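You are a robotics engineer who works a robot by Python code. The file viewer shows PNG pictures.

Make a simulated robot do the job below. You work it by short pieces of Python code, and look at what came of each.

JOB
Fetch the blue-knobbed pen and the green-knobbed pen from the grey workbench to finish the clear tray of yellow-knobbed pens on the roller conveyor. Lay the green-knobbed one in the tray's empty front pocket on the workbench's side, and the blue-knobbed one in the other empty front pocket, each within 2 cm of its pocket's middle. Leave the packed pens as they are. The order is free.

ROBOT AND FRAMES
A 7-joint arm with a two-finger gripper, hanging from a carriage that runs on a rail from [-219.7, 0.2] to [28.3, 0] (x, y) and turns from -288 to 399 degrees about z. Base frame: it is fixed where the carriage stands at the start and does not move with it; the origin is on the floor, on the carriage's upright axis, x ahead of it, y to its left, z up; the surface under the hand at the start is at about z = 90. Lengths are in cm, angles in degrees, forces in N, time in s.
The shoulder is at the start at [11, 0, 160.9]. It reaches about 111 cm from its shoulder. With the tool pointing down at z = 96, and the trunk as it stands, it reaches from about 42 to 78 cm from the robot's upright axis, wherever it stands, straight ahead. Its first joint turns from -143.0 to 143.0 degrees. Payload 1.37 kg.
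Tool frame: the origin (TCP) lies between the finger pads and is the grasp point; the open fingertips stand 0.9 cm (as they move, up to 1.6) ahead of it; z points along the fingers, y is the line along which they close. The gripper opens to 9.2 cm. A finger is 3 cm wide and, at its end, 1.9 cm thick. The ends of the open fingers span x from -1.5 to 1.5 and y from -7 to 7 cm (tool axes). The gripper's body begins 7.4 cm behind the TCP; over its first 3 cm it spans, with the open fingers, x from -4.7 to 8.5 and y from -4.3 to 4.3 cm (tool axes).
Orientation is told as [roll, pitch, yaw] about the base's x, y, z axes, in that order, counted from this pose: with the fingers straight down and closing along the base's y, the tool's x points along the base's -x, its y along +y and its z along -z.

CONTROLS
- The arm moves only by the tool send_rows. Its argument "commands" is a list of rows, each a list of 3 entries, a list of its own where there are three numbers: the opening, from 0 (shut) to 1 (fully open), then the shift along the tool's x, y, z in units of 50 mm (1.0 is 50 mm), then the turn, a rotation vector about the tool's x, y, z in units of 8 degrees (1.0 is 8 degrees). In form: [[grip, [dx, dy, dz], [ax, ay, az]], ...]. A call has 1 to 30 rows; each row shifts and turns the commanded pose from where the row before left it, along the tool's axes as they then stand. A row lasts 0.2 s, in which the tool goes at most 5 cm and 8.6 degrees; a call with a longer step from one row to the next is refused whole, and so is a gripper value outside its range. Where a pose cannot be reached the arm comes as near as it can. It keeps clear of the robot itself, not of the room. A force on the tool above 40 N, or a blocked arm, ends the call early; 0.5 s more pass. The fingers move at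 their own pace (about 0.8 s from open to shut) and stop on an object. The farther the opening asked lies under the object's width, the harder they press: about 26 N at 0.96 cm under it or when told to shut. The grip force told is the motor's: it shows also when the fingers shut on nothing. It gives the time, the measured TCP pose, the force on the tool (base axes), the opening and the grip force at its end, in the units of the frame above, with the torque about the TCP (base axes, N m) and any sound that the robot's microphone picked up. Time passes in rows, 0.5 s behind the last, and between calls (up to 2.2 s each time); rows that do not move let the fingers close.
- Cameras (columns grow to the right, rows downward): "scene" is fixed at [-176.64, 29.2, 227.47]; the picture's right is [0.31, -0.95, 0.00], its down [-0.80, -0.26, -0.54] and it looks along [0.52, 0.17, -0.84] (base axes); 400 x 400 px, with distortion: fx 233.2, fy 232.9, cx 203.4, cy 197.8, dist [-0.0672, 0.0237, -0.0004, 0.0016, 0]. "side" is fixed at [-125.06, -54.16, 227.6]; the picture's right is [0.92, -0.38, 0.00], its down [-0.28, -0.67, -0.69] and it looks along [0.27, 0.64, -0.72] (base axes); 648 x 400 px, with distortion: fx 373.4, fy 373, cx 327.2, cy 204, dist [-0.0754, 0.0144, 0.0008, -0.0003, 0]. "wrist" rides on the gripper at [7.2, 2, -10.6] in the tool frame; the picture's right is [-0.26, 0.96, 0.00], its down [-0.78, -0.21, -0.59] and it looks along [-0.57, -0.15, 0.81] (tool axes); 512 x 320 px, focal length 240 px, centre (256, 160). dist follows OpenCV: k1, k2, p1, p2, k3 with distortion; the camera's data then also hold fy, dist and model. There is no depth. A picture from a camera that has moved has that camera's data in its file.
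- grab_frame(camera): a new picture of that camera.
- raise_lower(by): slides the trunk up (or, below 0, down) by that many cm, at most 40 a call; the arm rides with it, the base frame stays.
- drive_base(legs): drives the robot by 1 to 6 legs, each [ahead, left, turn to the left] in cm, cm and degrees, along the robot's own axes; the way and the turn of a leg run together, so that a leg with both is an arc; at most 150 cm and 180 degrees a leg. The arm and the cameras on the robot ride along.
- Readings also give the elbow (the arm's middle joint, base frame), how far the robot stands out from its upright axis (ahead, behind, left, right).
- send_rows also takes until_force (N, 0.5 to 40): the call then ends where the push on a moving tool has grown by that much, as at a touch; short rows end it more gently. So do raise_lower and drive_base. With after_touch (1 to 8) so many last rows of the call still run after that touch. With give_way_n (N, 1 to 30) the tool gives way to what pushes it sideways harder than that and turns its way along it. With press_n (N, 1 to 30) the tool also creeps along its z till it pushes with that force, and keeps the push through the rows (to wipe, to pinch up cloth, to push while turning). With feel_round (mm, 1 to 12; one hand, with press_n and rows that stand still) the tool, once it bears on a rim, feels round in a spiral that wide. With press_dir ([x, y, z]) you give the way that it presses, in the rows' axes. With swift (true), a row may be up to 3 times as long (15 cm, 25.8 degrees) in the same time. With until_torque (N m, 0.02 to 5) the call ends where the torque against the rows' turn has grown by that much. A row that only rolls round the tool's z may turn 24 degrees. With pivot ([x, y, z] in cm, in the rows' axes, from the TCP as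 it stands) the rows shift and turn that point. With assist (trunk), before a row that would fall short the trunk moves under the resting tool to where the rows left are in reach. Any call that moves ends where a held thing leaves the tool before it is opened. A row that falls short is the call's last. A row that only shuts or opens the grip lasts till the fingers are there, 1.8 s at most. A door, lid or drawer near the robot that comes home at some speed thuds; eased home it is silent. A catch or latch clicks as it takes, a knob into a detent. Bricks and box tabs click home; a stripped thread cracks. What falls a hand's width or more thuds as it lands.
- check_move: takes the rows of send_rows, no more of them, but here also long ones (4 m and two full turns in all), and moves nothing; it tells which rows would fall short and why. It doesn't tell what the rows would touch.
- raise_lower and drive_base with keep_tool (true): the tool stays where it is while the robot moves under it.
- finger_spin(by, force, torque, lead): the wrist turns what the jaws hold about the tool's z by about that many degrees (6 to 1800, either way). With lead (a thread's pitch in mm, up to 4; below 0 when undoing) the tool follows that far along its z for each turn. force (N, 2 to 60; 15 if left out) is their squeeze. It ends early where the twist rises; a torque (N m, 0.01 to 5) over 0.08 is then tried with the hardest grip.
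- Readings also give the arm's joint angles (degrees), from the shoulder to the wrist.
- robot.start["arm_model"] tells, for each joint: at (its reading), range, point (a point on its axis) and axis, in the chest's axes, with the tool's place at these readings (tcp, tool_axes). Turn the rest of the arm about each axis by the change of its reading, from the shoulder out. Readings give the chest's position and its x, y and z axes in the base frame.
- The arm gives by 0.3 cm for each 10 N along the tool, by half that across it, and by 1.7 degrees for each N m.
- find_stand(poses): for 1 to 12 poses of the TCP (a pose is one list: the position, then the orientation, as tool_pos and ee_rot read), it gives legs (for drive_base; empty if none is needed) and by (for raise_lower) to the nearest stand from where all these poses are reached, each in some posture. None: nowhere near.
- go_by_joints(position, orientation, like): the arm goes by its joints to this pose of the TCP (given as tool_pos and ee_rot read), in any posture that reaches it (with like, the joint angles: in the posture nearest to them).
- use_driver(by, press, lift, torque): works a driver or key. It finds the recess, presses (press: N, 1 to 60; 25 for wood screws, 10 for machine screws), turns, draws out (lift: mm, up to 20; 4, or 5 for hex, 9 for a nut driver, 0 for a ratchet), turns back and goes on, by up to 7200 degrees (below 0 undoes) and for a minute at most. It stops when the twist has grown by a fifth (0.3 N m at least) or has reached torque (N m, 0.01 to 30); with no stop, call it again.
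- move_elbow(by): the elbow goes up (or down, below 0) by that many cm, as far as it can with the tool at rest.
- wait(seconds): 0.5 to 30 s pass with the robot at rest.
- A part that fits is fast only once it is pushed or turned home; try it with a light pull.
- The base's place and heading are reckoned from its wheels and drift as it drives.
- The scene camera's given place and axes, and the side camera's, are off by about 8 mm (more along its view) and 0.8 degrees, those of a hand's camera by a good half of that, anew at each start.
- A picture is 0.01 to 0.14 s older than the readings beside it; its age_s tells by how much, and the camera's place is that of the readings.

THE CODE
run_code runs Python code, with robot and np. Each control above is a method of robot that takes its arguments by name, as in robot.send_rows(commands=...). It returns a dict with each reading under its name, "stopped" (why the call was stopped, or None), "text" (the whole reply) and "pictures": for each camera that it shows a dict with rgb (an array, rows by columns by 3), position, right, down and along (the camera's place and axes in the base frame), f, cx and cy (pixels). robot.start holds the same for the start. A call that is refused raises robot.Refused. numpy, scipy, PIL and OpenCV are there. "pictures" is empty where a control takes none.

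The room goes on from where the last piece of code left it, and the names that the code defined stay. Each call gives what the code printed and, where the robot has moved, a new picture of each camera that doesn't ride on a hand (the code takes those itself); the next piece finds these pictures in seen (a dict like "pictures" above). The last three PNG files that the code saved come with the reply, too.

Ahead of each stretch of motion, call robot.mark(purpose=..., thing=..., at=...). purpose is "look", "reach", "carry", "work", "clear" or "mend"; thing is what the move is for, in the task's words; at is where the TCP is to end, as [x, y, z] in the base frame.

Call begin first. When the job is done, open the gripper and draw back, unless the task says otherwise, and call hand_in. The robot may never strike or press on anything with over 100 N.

Request:
begin()

```text
The code runs in /workdir/runs/start0.
clock: 0.0
tool_pos: [34.78, 56.68, 113.43]
ee_rot: [0.0, -0.1, 0.1]
contact_force: [-0.5, -0.3, 0.0]
torque: [0.02, 0.02, 0.03]
finger_gap: 9.22
finger_force: 0.2
joint angles: [-20.6, 18.1, -36.1, 11.7, -38.9, -39.3, 68.3]
elbow: [26.42, 36.08, 135.22]
trunk travel left (down, up): [-44.1, 14.0]
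robot x, y, heading: [0.03, -0.24, -0.0]
stands out: [40.8, 14.0, 63.8, 10.0]
chest position: [-0.03, 0.08, 152.48]
chest axes: [[1.0, 0.0, 0.0], [0.0, 1.0, 0.0], [0.0, 0.0, 1.0]]
at 0 s; pictures: scene, side
```

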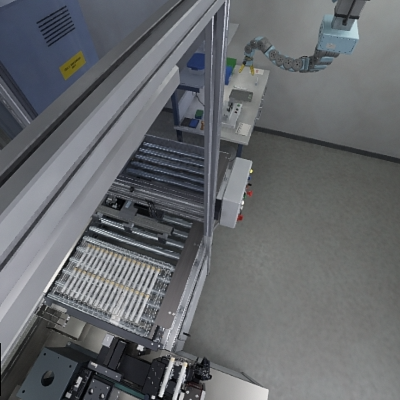

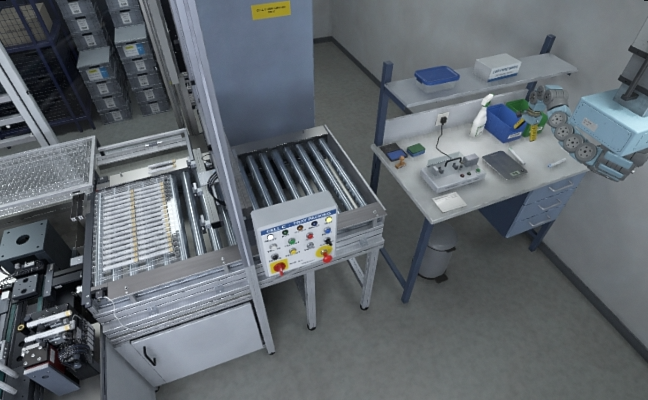

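```python
from PIL import Image
import cv2
print({k:v for k,v in robot.start.items() if k not in('pictures','text')})
P=robot.start['pictures']
for k,v in P.items(): print(k,{a:b for a,b in v.items() if a!='rgb'})
w=robot.grab_frame(camera='wrist')
print(w['text'])
W0=w['pictures']['wrist']
print({a:b for a,b in W0.items() if a!='rgb'})
def save(img,name,s=1,box=None):
    if box: img=img[box[1]:box[3],box[0]:box[2]]
    im=Image.fromarray(np.asarray(img).astype('uint8'))
    im.resize((int(im.width*s),int(im.height*s)),Image.BICUBIC).save(name)
save(W0['rgb'],'w.png',2.5)
save(P['side']['rgb'],'side.png',2.5)
save(P['scene']['rgb'],'scene.png',3)
```

```text
{'stopped': None, 'clock': 0.0, 'tool_pos': [34.78, 56.68, 113.43], 'ee_rot': [0.0, -0.1, 0.1], 'contact_force': [-0.5, -0.3, 0.0], 'torque': [0.02, 0.02, 0.03], 'finger_gap': 9.22, 'finger_force': 0.2, 'joint angles': [-20.6, 18.1, -36.1, 11.7, -38.9, -39.3, 68.3], 'elbow': [26.42, 36.08, 135.22], 'trunk travel left (down, up)': [-44.1, 14.0], 'robot x, y, heading': [0.03, -0.24, -0.0], 'stands out': [40.8, 14.0, 63.8, 10.0], 'chest position': [-0.03, 0.08, 152.48], 'chest axes': [[1.0, 0.0, 0.0], [0.0, 1.0, 0.0], [0.0, 0.0, 1.0]], 'arm_model': {'at': [-20.59, 18.14, -36.09, 11.67, -38.86, -39.34, 68.31], 'range': [[-141.0, 141.0], [-24.0, 37.0], [-36.0, 36.0], [-17.0, 37.0], [-164.0, 164.0], [-39.0, 39.0], [-172.0, 172.0]], 'point': [[11.0, 0.0, 8.5], [16.76, 2.16, -11.97], [24.74, 9.45, -19.14], [26.51, 35.89, -17.15], [28.74, 41.48, -13.95], [34.8, 56.7, -17.7], [34.8, 56.7, -23.7]], 'axis': [[0.0, 0.0, -1.0], [1.0549, -2.8084, 0.0], [-1.0891, -0.4091, -1.6268], [3.33, -0.0562, -2.2154], [0.3264, 0.8202, 0.4699], [2.7873, -1.1095, 0.0002], [0.0001, 0.0, -1.0]], 'slides': [False, False, False, False, False, False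, False], 'tcp': [34.8, 56.7, -38.99], 'tool_axes': [[-1.0, 0.0002, -0.0001], [0.0002, 1.0, 0.0], [0.0001, 0.0, -1.0]]}}
scene {'position': array([-176.64,   29.2 ,  227.47]), 'right': array([ 0.3056, -0.9522,  0.    ]), 'down': array([-0.7997, -0.2567, -0.5427]), 'along': array([ 0.5168,  0.1659, -0.8399]), 'f': 233.2, 'cx': 203.4, 'cy': 197.8, 'fy': 232.9, 'dist': array([-0.0672,  0.0237, -0.0004,  0.0016,  0.    ]), 'model': 'radial', 'age_s': 0.014}
wrist {'position': array([ 27.74,  58.66, 124.  ]), 'right': array([ 2.629e-01,  9.648e-01, -2.000e-04]), 'down': array([ 0.7798, -0.2124,  0.5889]), 'along': array([ 0.5681, -0.155 , -0.8082]), 'f': 239.5, 'cx': 256.0, 'cy': 160.0, 'age_s': 0.046}
side {'position': array([-125.06,  -54.16,  227.6 ]), 'right': array([ 0.9238, -0.3828,  0.    ]), 'down': array([-0.2756, -0.665 , -0.6941]), 'along': array([ 0.2657,  0.6412, -0.7199]), 'f': 373.4, 'cx': 327.2, 'cy': 204.0, 'fy': 373.0, 'dist': array([-0.0754,  0.0144,  0.0008, -0.0003,  0.    ]), 'model': 'radial', 'age_s': 0.047}
taken
{'position': array([ 27.74,  58.66, 124.  ]), 'right': array([ 2.629e-01,  9.648e-01, -2.000e-04]), 'down': array([ 0.7798, -0.2124,  0.5889]), 'along': array([ 0.5681, -0.155 , -0.8082]), 'f': 239.5, 'cx': 256.0, 'cy': 160.0, 'age_s': 0.046}
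at 0 s; pictures: w.png, side.png, scene.png
```

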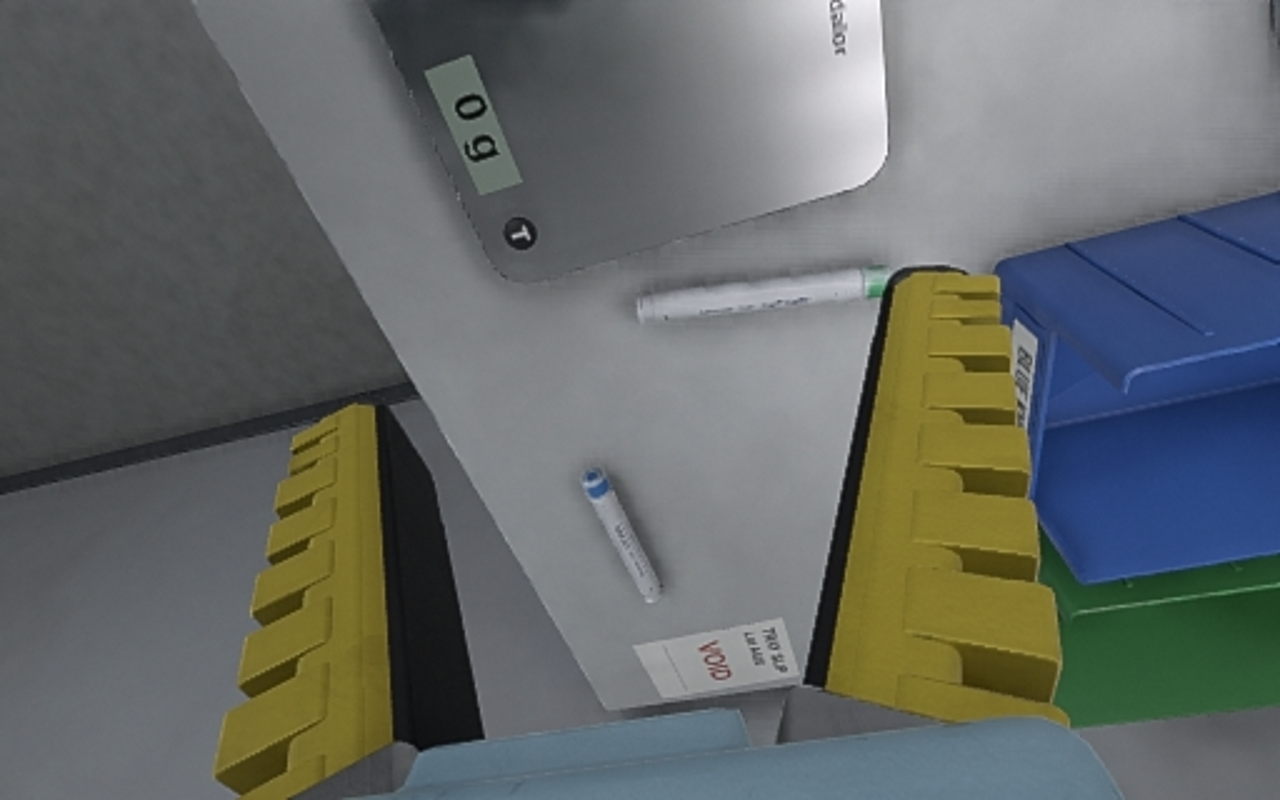

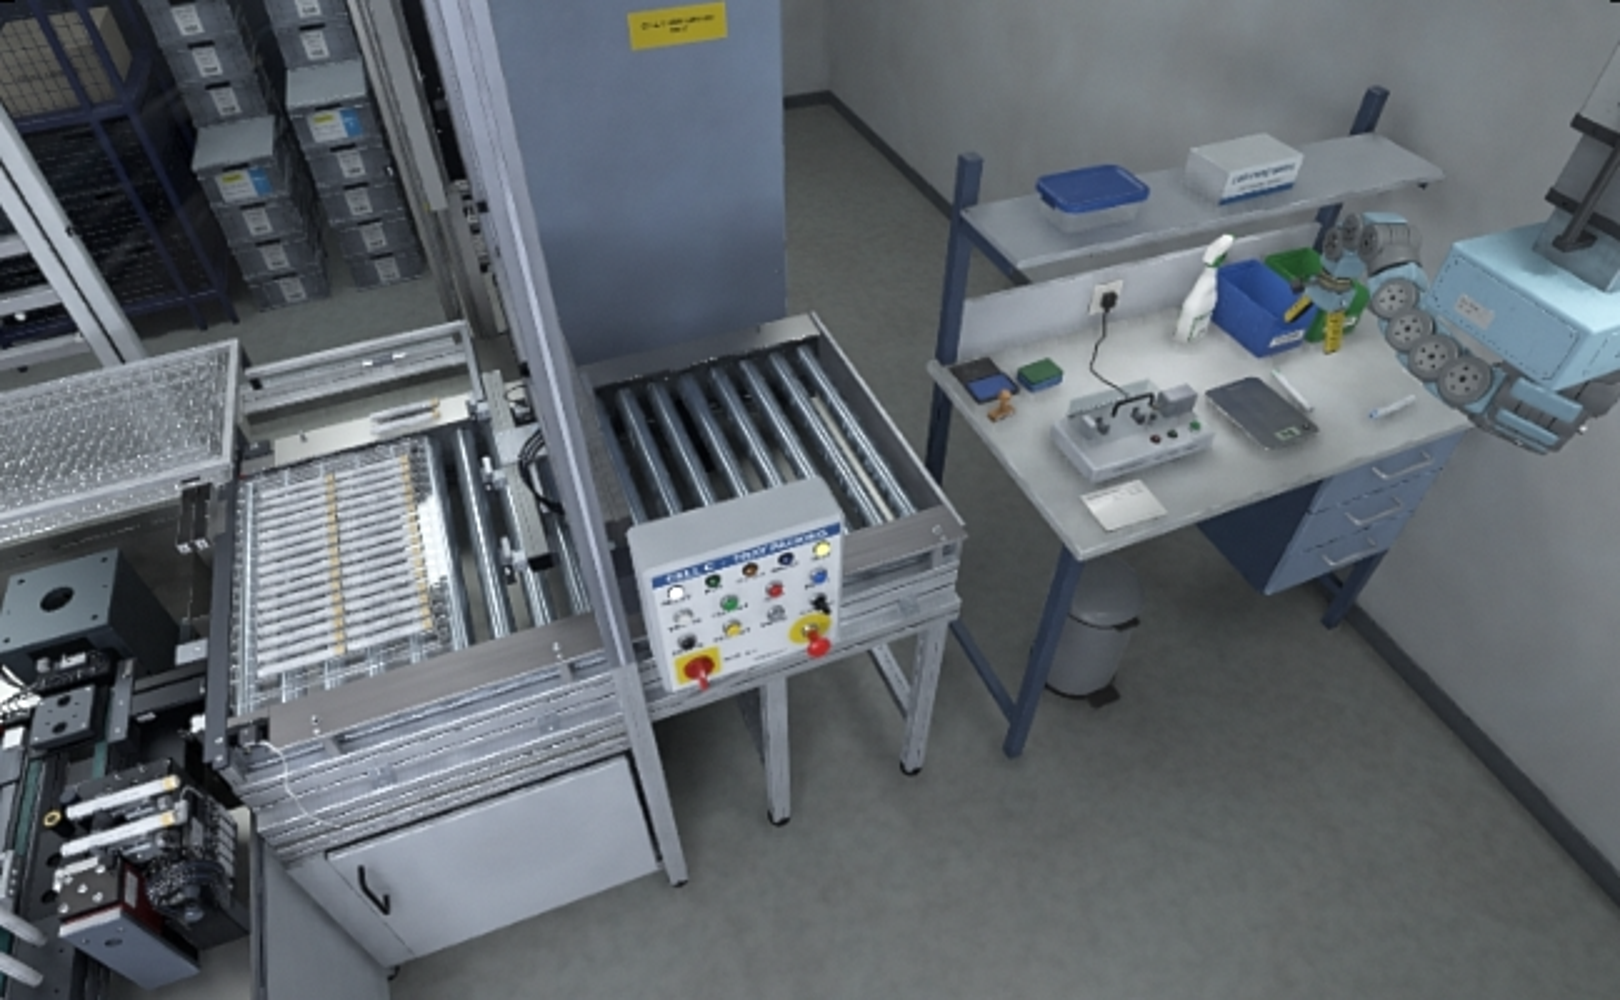

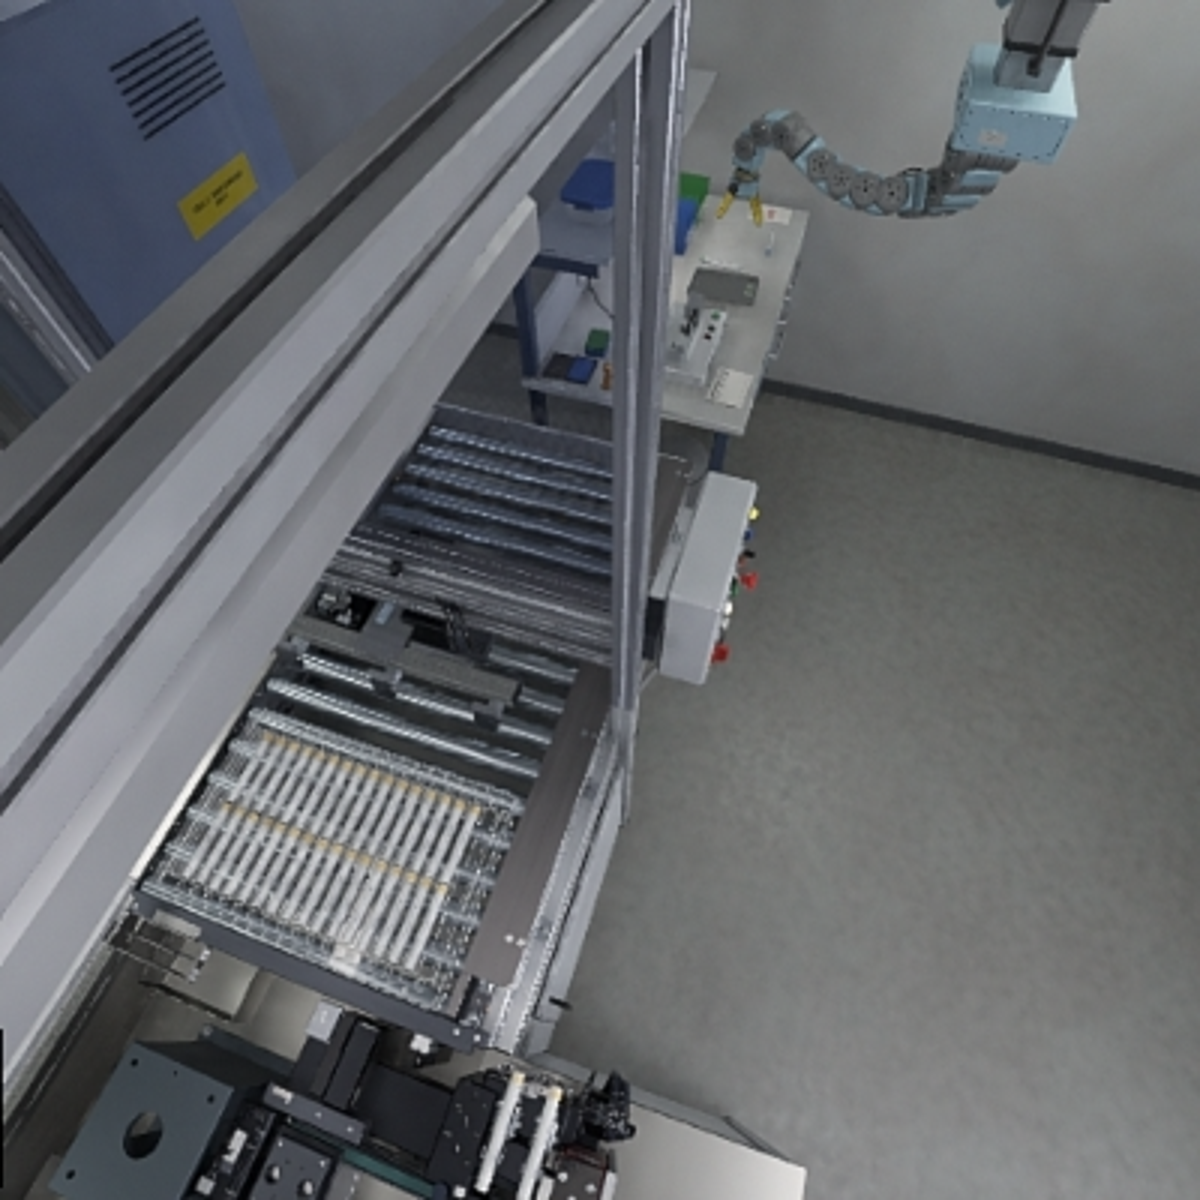

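```python
def Kd(c):
    K=np.array([[c['f'],0,c['cx']],[0,c.get('fy',c['f']),c['cy']],[0,0,1.]])
    return K,np.array(c.get('dist',np.zeros(5)),float)
def ray(c,uv):
    K,d=Kd(c)
    x,y=cv2.undistortPointsIter(np.array([[uv]],float),K,d,None,None,(3,50,1e-9))[0,0]
    r=x*np.array(c['right'])+y*np.array(c['down'])+np.array(c['along'])
    return np.array(c['position'],float),r/np.linalg.norm(r)
def onz(c,uv,z):
    o,r=ray(c,uv); return o+r*(z-o[2])/r[2]
def proj(c,p):
    p=np.atleast_2d(np.array(p,float))-np.array(c['position'])
    q=np.stack([p@np.array(c['right']),p@np.array(c['down']),p@np.array(c['along'])],1)
    K,d=Kd(c)
    return cv2.projectPoints(q,np.zeros(3),np.zeros(3),K,d)[0][:,0]
def tri(*obs):
    A=np.zeros((3,3));b=np.zeros(3);R=[]
    for c,uv in obs:
        o,r=ray(c,uv);M=np.eye(3)-np.outer(r,r);A+=M;b+=M@o;R.append((o,M))
    p=np.linalg.solve(A,b)
    return p,[round(float(np.linalg.norm(M@(p-o))),2) for o,M in R]
np.set_printoptions(precision=2,suppress=True)
def avg(cam,n=8):
    fs=[robot.grab_frame(camera=cam)['pictures'][cam] for i in range(n)]
    c=dict(fs[-1]); c['rgb']=np.mean([f['rgb'].astype(float) for f in fs],0); return c
SC=avg('scene');SI=avg('side');W0=avg('wrist',4)
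save(SC['rgb'],'a.png',7,(35,215,205,365))
save(SI['rgb'],'b.png',7,(75,160,255,320))
save(W0['rgb'],'c.png',6,(200,80,400,260))
print(robot.wait.__doc__)
```

```text
None
at 0 s; pictures: a.png, b.png, c.png
```

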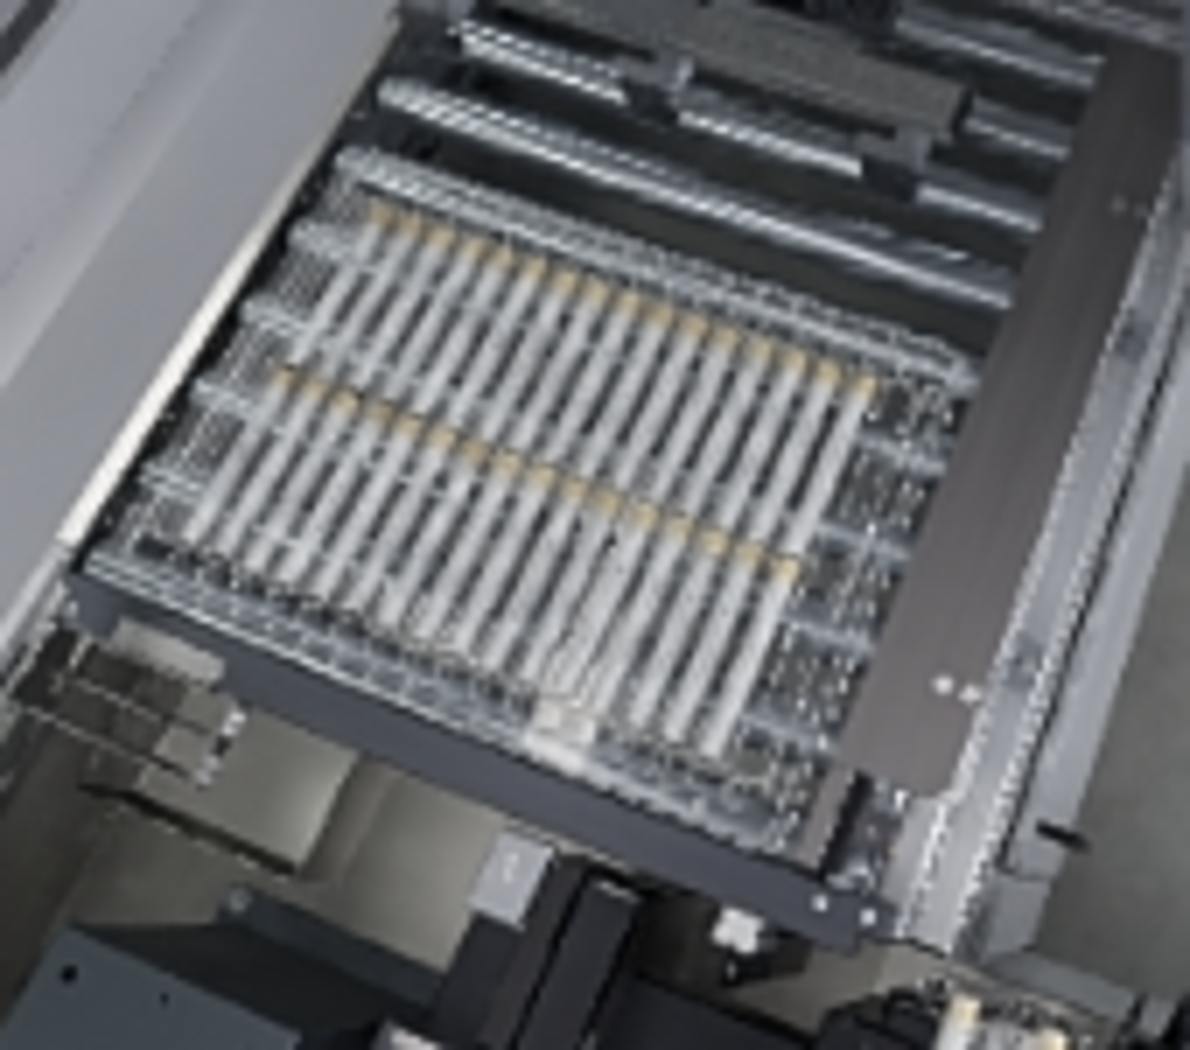

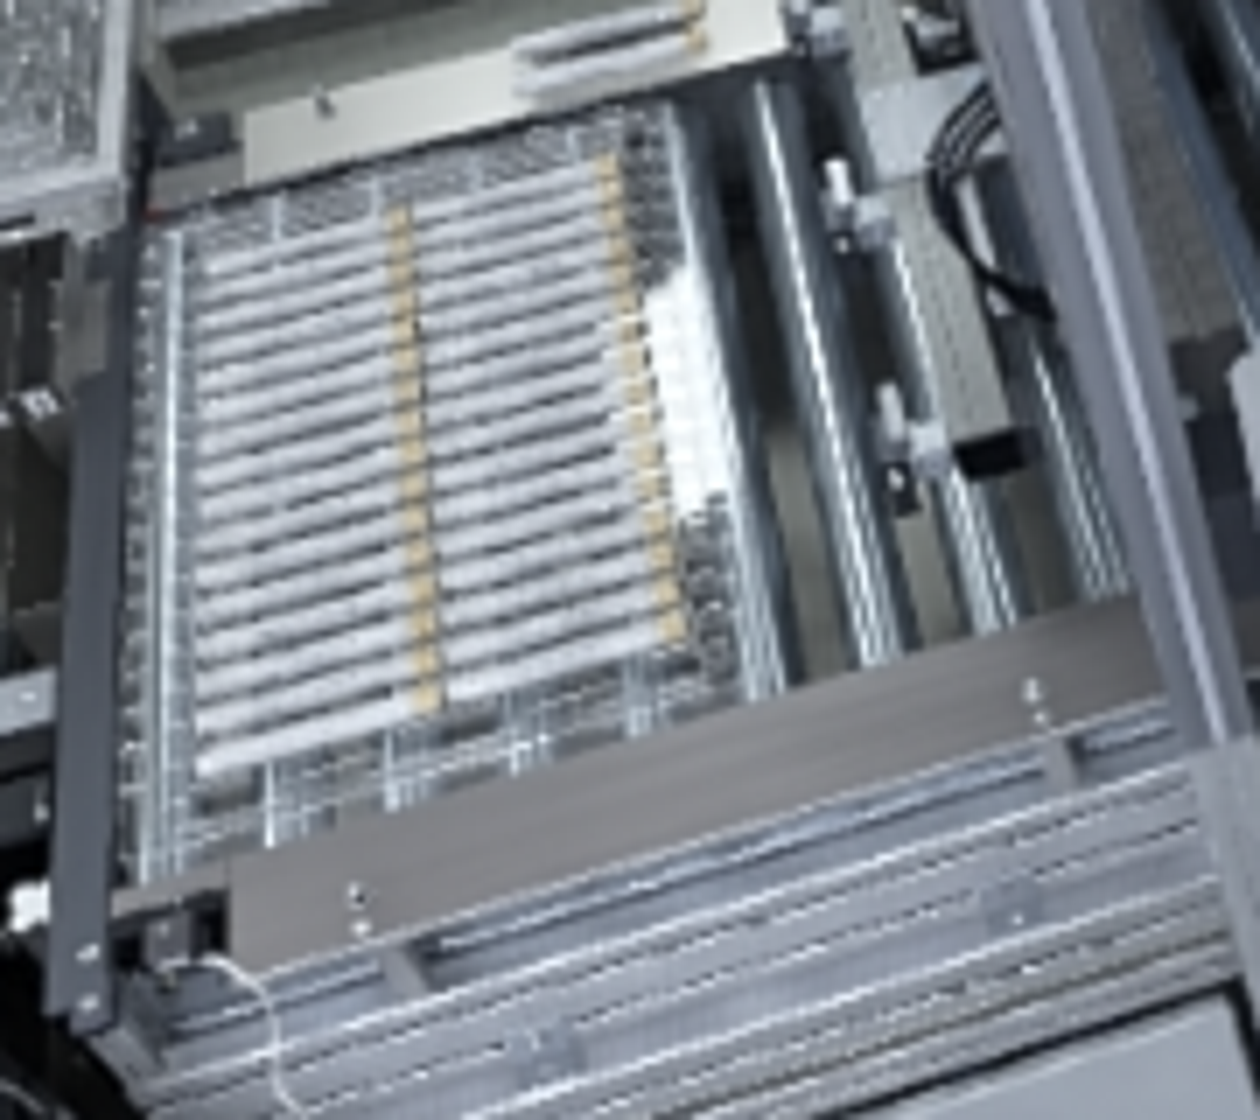

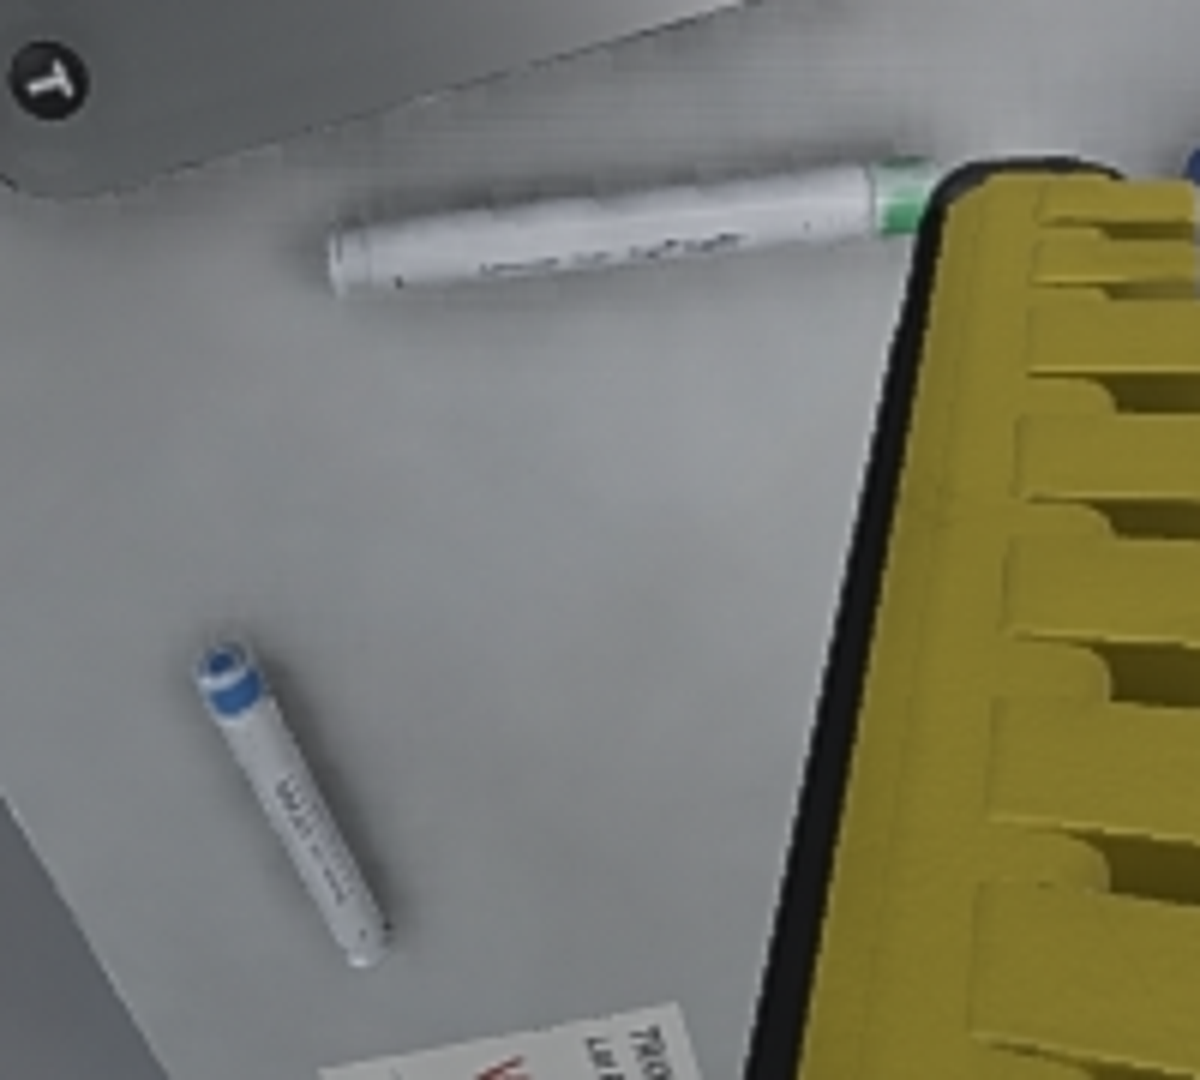

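```python
a=lambda X,Y:(35+X/7-.5,215+Y/7-.5)
b=lambda X,Y:(75+X/7-.5,160+Y/7-.5)
c=lambda X,Y:(200+X/6,80+Y/6)
for n,p,q in [('front R knob',(865,387),(672,625)),('front L knob',(787,570),(427,698)),('front L tail',(712,752),(198,765)),('back R knob',(381,215),(607,167)),('back L knob',(284,379),(398,219)),('back L tail',(195,535),(200,270)),('screw',(943,685),(355,895)),('screw',(970,694),(361,923)),('scr',(821,903),(88,953)),('scr',(868,916),(88,1002))]:
    print(n,*tri((SC,a(*p)),(SI,b(*q))))
for z in (90.9,):
  for n,p in [('g tail',(332,265)),('g knob start',(875,200)),('g end',(935,193)),('b knob',(222,665)),('b tail',(370,950))]:
    print(n,onz(W0,c(*p),z))
save(SI['rgb'],'b.png',8,(460,100,610,210))
save(SC['rgb'],'a.png',10,(200,30,300,130))
```

```text
front R knob [-150.57   63.99   96.94] [0.84, 0.84]
front L knob [-165.46   63.95   97.07] [1.02, 1.02]
front L tail [-178.8    63.65   97.56] [1.18, 1.18]
back R knob [-150.4   108.86   97.86] [0.75, 0.75]
back L knob [-165.24  108.46   98.4 ] [0.77, 0.77]
back L tail [-178.19  106.97   99.93] [1.16, 1.16]
screw [-169.47   49.33   98.9 ] [1.19, 1.19]
screw [-169.34   47.33   98.72] [1.11, 1.11]
scr [-185.06   52.43   97.13] [1.23, 1.23]
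scr [-184.83   48.96   97.25] [1.33, 1.33]
g tail [44.38 54.01 90.9 ]
g knob start [46.2  67.56 90.9 ]
g end [46.4  69.01 90.9 ]
b knob [57.01 46.96 90.9 ]
b tail [72.33 47.82 90.9 ]
at 0 s; pictures: b.png, a.png
```

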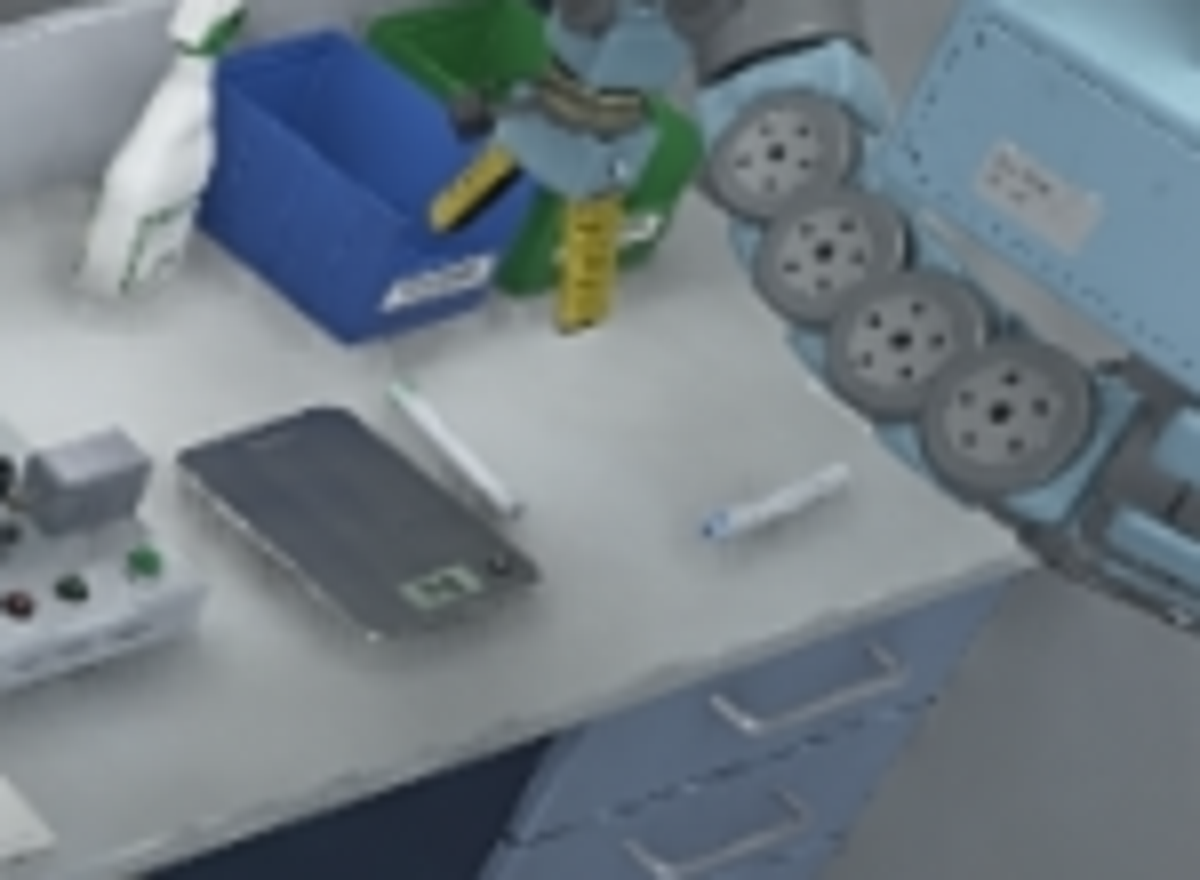

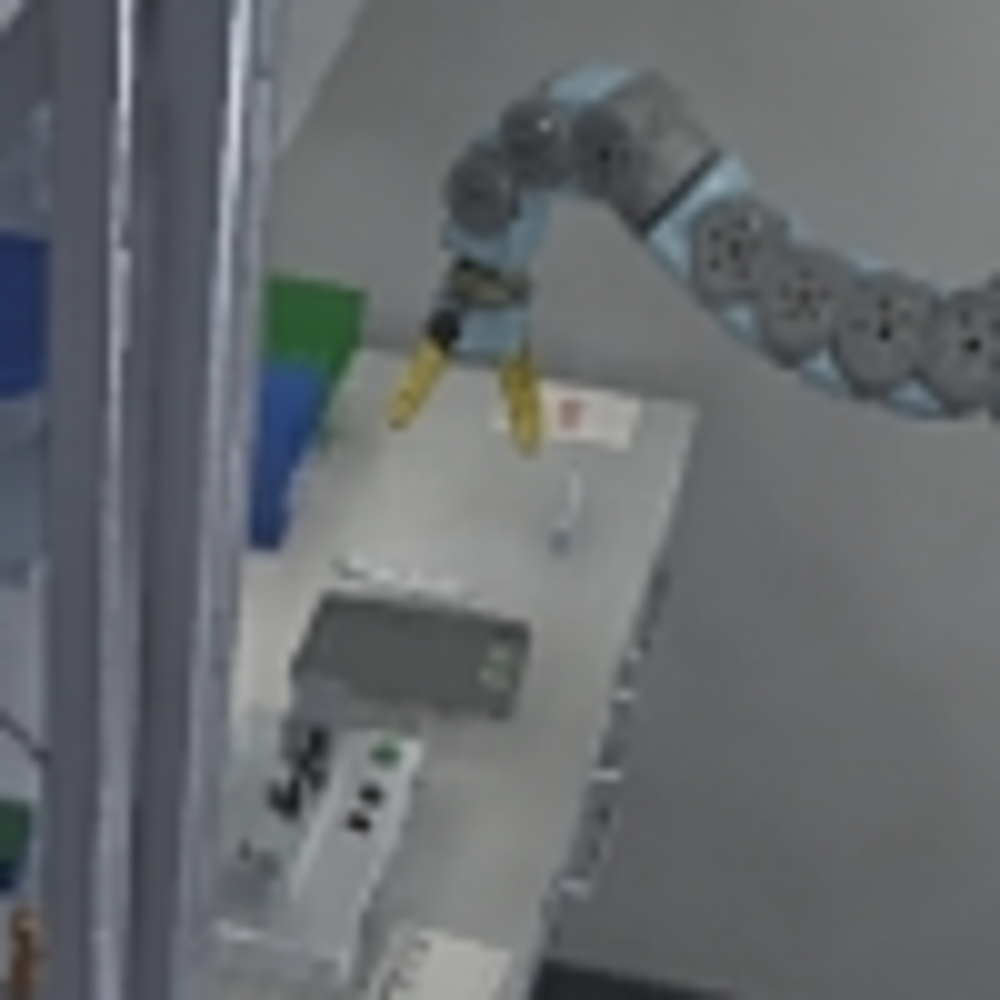

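```python
b2=lambda X,Y:(460+X/8-.5,100+Y/8-.5)
a2=lambda X,Y:(200+X/10-.5,30+Y/10-.5)
print('blue knob',tri((W0,c(230,688)),(SI,b2(714,526))),tri((W0,c(230,688)),(SC,a2(562,540))))
print('blue tail',tri((W0,c(370,950)),(SI,b2(847,472))))
print('green tail',tri((W0,c(332,265)),(SI,b2(514,510))))
print('green knob',tri((W0,c(900,198)),(SI,b2(400,392))))
print('T',tri((W0,c(48,80)),(SI,b2(497,565))))
print('bench corner',tri((W0,(607/2.5,708/2.5)),(SC,a2(697,403))))
s=lambda X,Y:(X/2.5-.5,Y/2.5-.5); t=lambda X,Y:(X/3-.5,Y/3-.5)
for n,p,q in [('panel top front left',(717,612),(641,575)),('panel top front right',(755,482),(841,515)),('panel top back left',(668,598),(628,530)),('panel top back right',(708,472),(820,478)),('panel bottom front left',(703,684),(668,692)),('estop',(750,580),(818,646)),('main sw',(722,653),(702,676)),('post joint',(625,712),(625,668))]:
    print(n,*tri((SC,t(*p)),(SI,s(*q))))
print(proj(SI,[[34.78,56.68+5.5,112.5],[34.78,56.68-5.5,112.5]]),b2(440,220),b2(580,325))
print(proj(SC,[[34.78,56.68+5.5,112.5],[34.78,56.68-5.5,112.5]]),a2(397,420),a2(527,448))
```

```text
blue knob (array([57.24, 47.2 , 91.12]), [0.45, 0.45]) (array([56.29, 47.52, 92.9 ]), [0.09, 0.09])
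blue tail (array([71.47, 48.01, 91.24]), [0.25, 0.25])
green tail (array([44.1 , 54.18, 91.  ]), [0.25, 0.25])
green knob (array([46.08, 68.39, 90.89]), [0.32, 0.32])
T (array([37.43, 49.25, 91.81]), [0.23, 0.23])
bench corner (array([89.04, 38.32, 92.06]), [0.44, 0.44])
panel top front left [-115.76   30.73  130.84] [0.62, 0.62]
panel top front right [-86.34  30.49 131.03] [0.54, 0.54]
panel top back left [-115.52   39.08  131.12] [0.38, 0.38]
panel top back right [-85.94  39.37 130.34] [0.52, 0.52]
panel bottom front left [-115.4    29.95  103.3 ] [0.86, 0.86]
estop [-91.48  26.34 107.55] [0.82, 0.82]
main sw [-110.01   27.97  107.54] [0.91, 0.91]
post joint [-120.66   44.22   92.64] [0.27, 0.27]
[[515.42 128.37]
 [529.84 139.57]] (514.5, 127.0) (532.0, 140.125)
[[239.5   73.17]
 [251.25  75.2 ]] (239.2, 71.5) (252.2, 74.3)
at 0 s; pictures: none, as the robot has not moved
```

```python
from scipy.spatial.transform import Rotation as Rot
from scipy.interpolate import PchipInterpolator
R0=np.diag([-1.,1,-1])
def Rm(rpy): return Rot.from_euler('xyz',rpy,degrees=True).as_matrix()@R0
last=robot.start
def show(r):
    global last
    last=r
    for k in ('stopped','clock','tool_pos','ee_rot','contact_force','torque','finger_gap','finger_force','joint angles','elbow','robot x, y, heading','stands out','chest position'):
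        if k in r: print(k,r[k])
    for l in r['text'].split('\n'):
        if l.split(':')[0] not in r: print('>>',l)
def rows_from(poses,grips,p0,r0):
    rows=[];p=np.array(p0,float);R=Rm(r0)
    for q,g in zip(poses,grips):
        Rn=Rm(q[3:6]);d=R.T@(np.array(q[:3])-p)/5;a_=Rot.from_matrix(R.T@Rn).as_rotvec(degrees=True)/8
        rows.append([float(np.clip(g,0,1)),[float(x) for x in d],[float(x) for x in a_]]);p=np.array(q[:3]);R=Rn
    return rows
def path(wps,g0,v=4.0,w=7.5,start=None,ease=True):
    # wps: x,y,z,roll,pitch,yaw,grip
    s0=list(last['tool_pos'])+list(last['ee_rot']) if start is None else list(start)
    s0[5]+=360*round((wps[0][5]-s0[5])/360)
    Wp=np.array([s0+[g0]]+[list(x) for x in wps],float)
    dd=np.diff(Wp,axis=0);T=np.r_[0,np.cumsum(np.maximum(np.maximum(np.linalg.norm(dd[:,:3],axis=1)/v,np.linalg.norm(dd[:,3:6],axis=1)/w),.3))]
    f=PchipInterpolator(T,Wp);tt=np.linspace(0,T[-1],2000);Q=f(tt);dq=np.diff(Q,axis=0)
    S=np.r_[0,np.cumsum(np.maximum(np.linalg.norm(dq[:,:3],axis=1)/v,np.linalg.norm(dq[:,3:6],axis=1)/w)+1e-9)]
    n=int(np.ceil(S[-1]+(1 if ease else 0)));wt=np.ones(n)
    if ease and n>2: wt[0]=wt[-1]=.5
    ss=np.cumsum(wt)/wt.sum()*S[-1];Q=f(np.interp(ss,S,tt))
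    return rows_from(Q[:,:6],Q[:,6],s0[:3],s0[3:])
for uv in [(530,283),(640,252),(750,220),(860,187)]: print('scale edge',onz(W0,(uv[0]/2.5,uv[1]/2.5),91.8))
print('bin',onz(W0,(997/2.5,268/2.5),90))
print('shelf',tri((SC,t(715,72)),(SI,s(1443,175))))
print(robot.find_stand(poses=[[45.3,61.3,91.8,0,0,82],[45.3,61.3,104,0,0,82]])['text'])
print(robot.check_move(commands=path([[45.3,61.3,102,0,0,82,.45],[45.3,61.3,91.8,0,0,82,.45]],1))['text'])
print(robot.find_stand(poses=[[64.5,47.4,91.8,0,0,183],[64.5,47.4,104,0,0,183]])['text'])
print(robot.find_stand(poses=[[-157,61,98,0,0,0],[-157,61,112,0,0,0]])['text'])
```

```text
scale edge [40.55 48.52 91.8 ]
scale edge [40.41 55.2  91.8 ]
scale edge [40.22 61.47 91.8 ]
scale edge [39.99 67.36 91.8 ]
bin [47.78 75.59 90.  ]
shelf (array([ 91.05,  78.93, 131.08]), [0.97, 0.97])
legs: []
by: -30.0
would fall short: row 13, 14, 15 (row 13: the arm can't take that pose from this posture; short by 3.9 cm and 0.0 degrees; the last pose is in reach with the trunk moved by -10.0 cm; with assist the robot looks for a place from which the rows are in reach)
legs: [[7.58, -0.01, 0.0]]
by: -20.0
legs: [[-119.92, 0.1, 0.0], [0.0, 0.0, 60.0]]
by: -20.0
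at 0 s; pictures: scene, side
```

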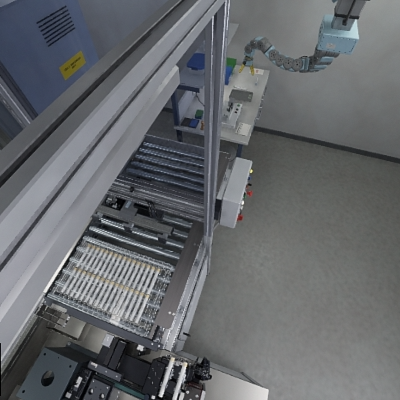

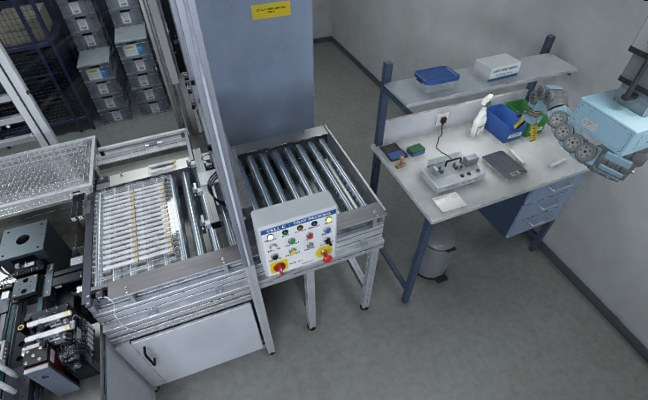

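```python
rows=path([[45.3,61.4,111,0,0,82.3,.42]],1)
ck=robot.check_move(commands=rows);print(ck['text'])
if 'fall short' not in ck['text'] or 'no row' in ck['text']:
    robot.mark(purpose='reach',thing='green-knobbed pen',at=[45.3,61.4,92])
    show(robot.send_rows(commands=rows))
    W1=avg('wrist',2)
    if not last['stopped']:
        show(robot.raise_lower(by=-11))
        W2=avg('wrist',3)
        save(W1['rgb'],'w1.png',2.5);save(W2['rgb'],'w2.png',2.5)
```

```text
every row is in reach
stopped None
clock 2.9
tool_pos [45.38, 61.4, 110.87]
ee_rot [0.3, 0.0, 82.0]
contact_force [-0.1, 0.0, 0.0]
torque [-0.01, -0.02, 0.01]
finger_gap 4.01
finger_force 2.4
joint angles [-38.0, 29.0, -15.4, 0.6, -1.1, -30.0, -13.3]
elbow [37.56, 40.55, 141.82]
robot x, y, heading [0.03, -0.24, -0.0]
stands out [51.5, 14.0, 67.9, 10.9]
chest position [-0.07, 0.05, 152.59]
stopped None
clock 5.1
tool_pos [45.4, 61.29, 100.03]
ee_rot [0.3, 0.0, 81.9]
contact_force [0.3, -0.1, -0.5]
torque [0.0, 0.01, 0.0]
finger_gap 4.01
finger_force 2.1
joint angles [-37.7, 29.2, -15.6, 0.4, -1.0, -29.8, -13.1]
elbow [37.25, 40.46, 130.78]
robot x, y, heading [0.03, -0.24, -0.0]
stands out [51.5, 14.0, 67.8, 10.9]
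chest position [-0.01, -0.0, 141.51]
at 5 s; pictures: scene, side, w1.png, w2.png
```

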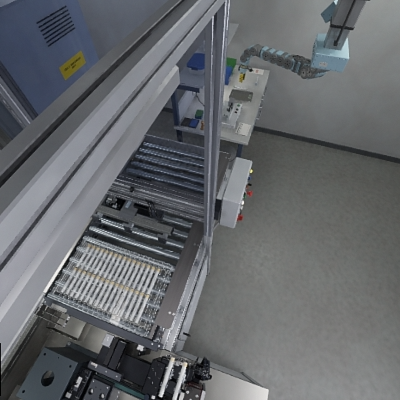

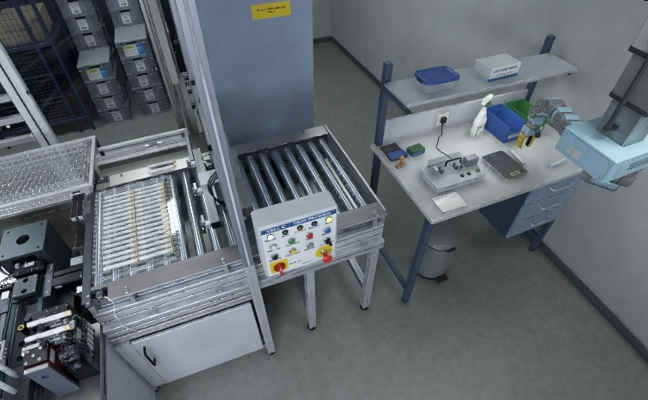

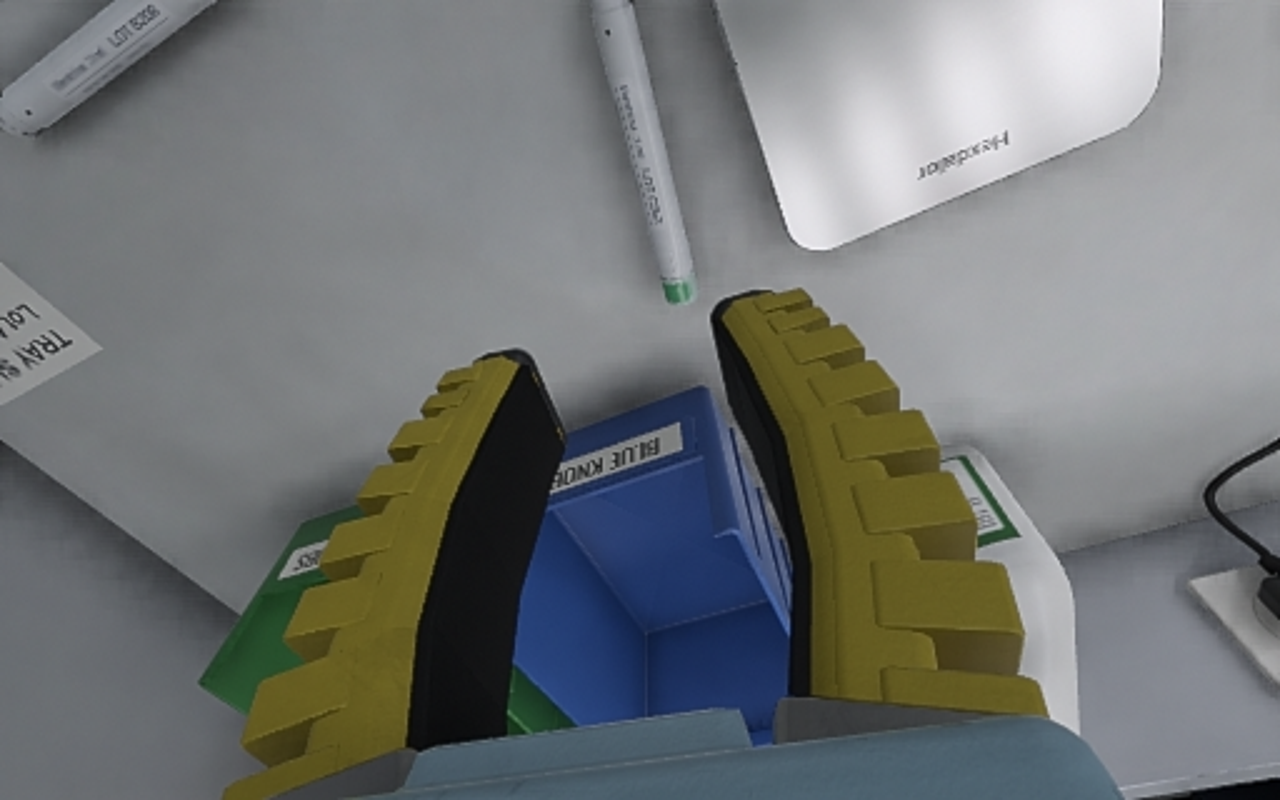

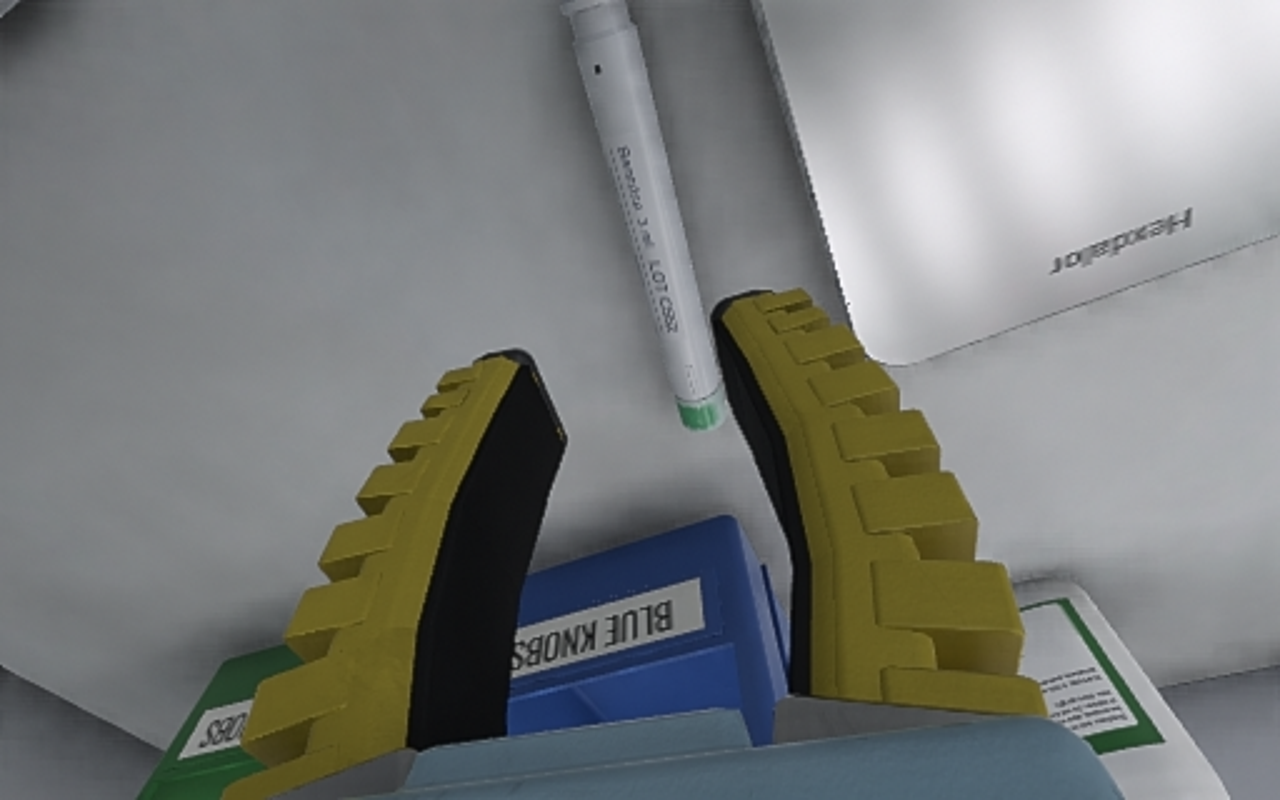

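```python
w_=lambda X,Y:(X/2.5,Y/2.5)
print('dot',tri((W0,c(400,282)),(W1,w_(608,33)),(W2,w_(598,69))))
print('knob ring',tri((W0,c(872,200)),(W1,w_(678,279)),(W2,w_(699,399))))
print('bin corner',tri((W1,w_(706,386)),(W2,w_(733,516))))
print('slip corner',tri((W0,w_(782,618)),(W1,w_(103,348))))
print('blue dot',tri((W0,c(363,934)),(W1,w_(28,113))))
for n,cam,pts in [('W2',W2,[(562,8),(626,-3),(575,45),(637,28),(676,400),(723,390),(703,430)]),('W1',W1,[(594,10),(632,3),(662,281),(694,274),(681,304)])]:
    for p in pts: print(n,p,onz(cam,w_(*p),90.85))
def ortho(cam,x0,x1,y0,y1,z,ppc=30,grid=True):
    xs=np.arange(x0,x1,1/ppc);ys=np.arange(y1,y0,-1/ppc);X,Y=np.meshgrid(xs,ys)
    p=np.stack([X,Y,np.full_like(X,z)],-1)-np.array(cam['position'])
    u=p@cam['right']/(p@cam['along']);v=p@cam['down']/(p@cam['along'])
    K,d=Kd(cam);r2=u*u+v*v;k=1+d[0]*r2+d[1]*r2*r2
    U=(u*k+2*d[2]*u*v+d[3]*(r2+2*u*u))*K[0,0]+K[0,2]-.5;V=(v*k+d[2]*(r2+2*v*v)+2*d[3]*u*v)*K[1,1]+K[1,2]-.5
    im=np.ascontiguousarray(np.clip(cv2.remap(cam['rgb'].astype('float32'),U.astype('float32'),V.astype('float32'),cv2.INTER_CUBIC),0,255).astype('uint8'))
    if grid:
        for x in range(int(np.ceil(x0)),int(x1)+1):
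            px=int((x-x0)*ppc);cv2.line(im,(px,0),(px,16 if x%5==0 else 7),(255,0,0),1)
            if x%5==0: cv2.putText(im,str(x),(px-15,30),0,.5,(255,0,0),1)
        for y in range(int(np.ceil(y0)),int(y1)+1):
            py=int((y1-y)*ppc);cv2.line(im,(0,py),(16 if y%5==0 else 7,py),(255,0,0),1)
            if y%5==0: cv2.putText(im,str(y),(18,py+5),0,.5,(255,0,0),1)
    return im
save(np.hstack([ortho(k,38,51,50,73,90.85,35) for k in (W0,W1,W2)]),'o.png')
save(np.vstack([ortho(k,52,77,42,53,90.85,40) for k in (W0,W1)]),'o2.png')
# fingertips in the tool frame
def toolcam(cam,r):
    R=Rm(r['ee_rot']);c_=dict(cam);c_['position']=R.T@(cam['position']-np.array(r['tool_pos']))
    for k in('right','down','along'):c_[k]=R.T@cam[k]
    return c_
TC=toolcam(W2,last);print(TC['position'])
def onx(cam,uv,x):
    o,r=ray(cam,uv);return o+r*(x-o[0])/r[0]
for p,x in [((522,352),1.5),((478,358),1.5),((566,440),-1.5),((714,312),1.5),((770,291),1.5),((808,291),1.5),((455,497),1.5),((417,630),1.5),((440,375),1.5),((390,437),1.5)]: print(p,onx(TC,w_(*p),x))
```

```text
dot (array([44.4 , 56.07, 92.88]), [0.33, 0.16, 0.2])
knob ring (array([45.64, 67.43, 92.47]), [0.43, 0.25, 0.19])
bin corner (array([46.86, 75.55, 91.21]), [0.08, 0.08])
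slip corner (array([77.49, 58.66, 91.87]), [0.24, 0.24])
blue dot (array([69.06, 48.65, 92.73]), [0.27, 0.27])
W2 (562, 8) [44.88 54.72 90.85]
W2 (626, -3) [43.15 55.19 90.85]
W2 (575, 45) [44.95 55.65 90.85]
W2 (637, 28) [43.17 55.97 90.85]
W2 (676, 400) [46.86 68.49 90.85]
W2 (723, 390) [44.94 68.78 90.85]
W2 (703, 430) [46.39 70.42 90.85]
W1 (594, 10) [44.86 55.29 90.85]
W1 (632, 3) [43.26 55.7  90.85]
W1 (662, 281) [46.87 68.13 90.85]
W1 (694, 274) [45.09 68.44 90.85]
W1 (681, 304) [46.4  69.87 90.85]
[  7.02   1.89 -10.57]
(522, 352) [ 1.5  -2.08 -0.24]
(478, 358) [ 1.5  -3.08 -0.05]
(566, 440) [-1.5  -2.27  0.51]
(714, 312) [ 1.5   1.84 -0.48]
(770, 291) [ 1.5   2.95 -0.18]
(808, 291) [ 1.5   3.59 -0.53]
(455, 497) [ 1.5  -2.48 -4.2 ]
(417, 630) [ 1.5  -2.37 -6.43]
(440, 375) [ 1.5  -3.85 -0.38]
(390, 437) [ 1.5  -4.3  -2.22]
at 5 s; pictures: o.png, o2.png
```

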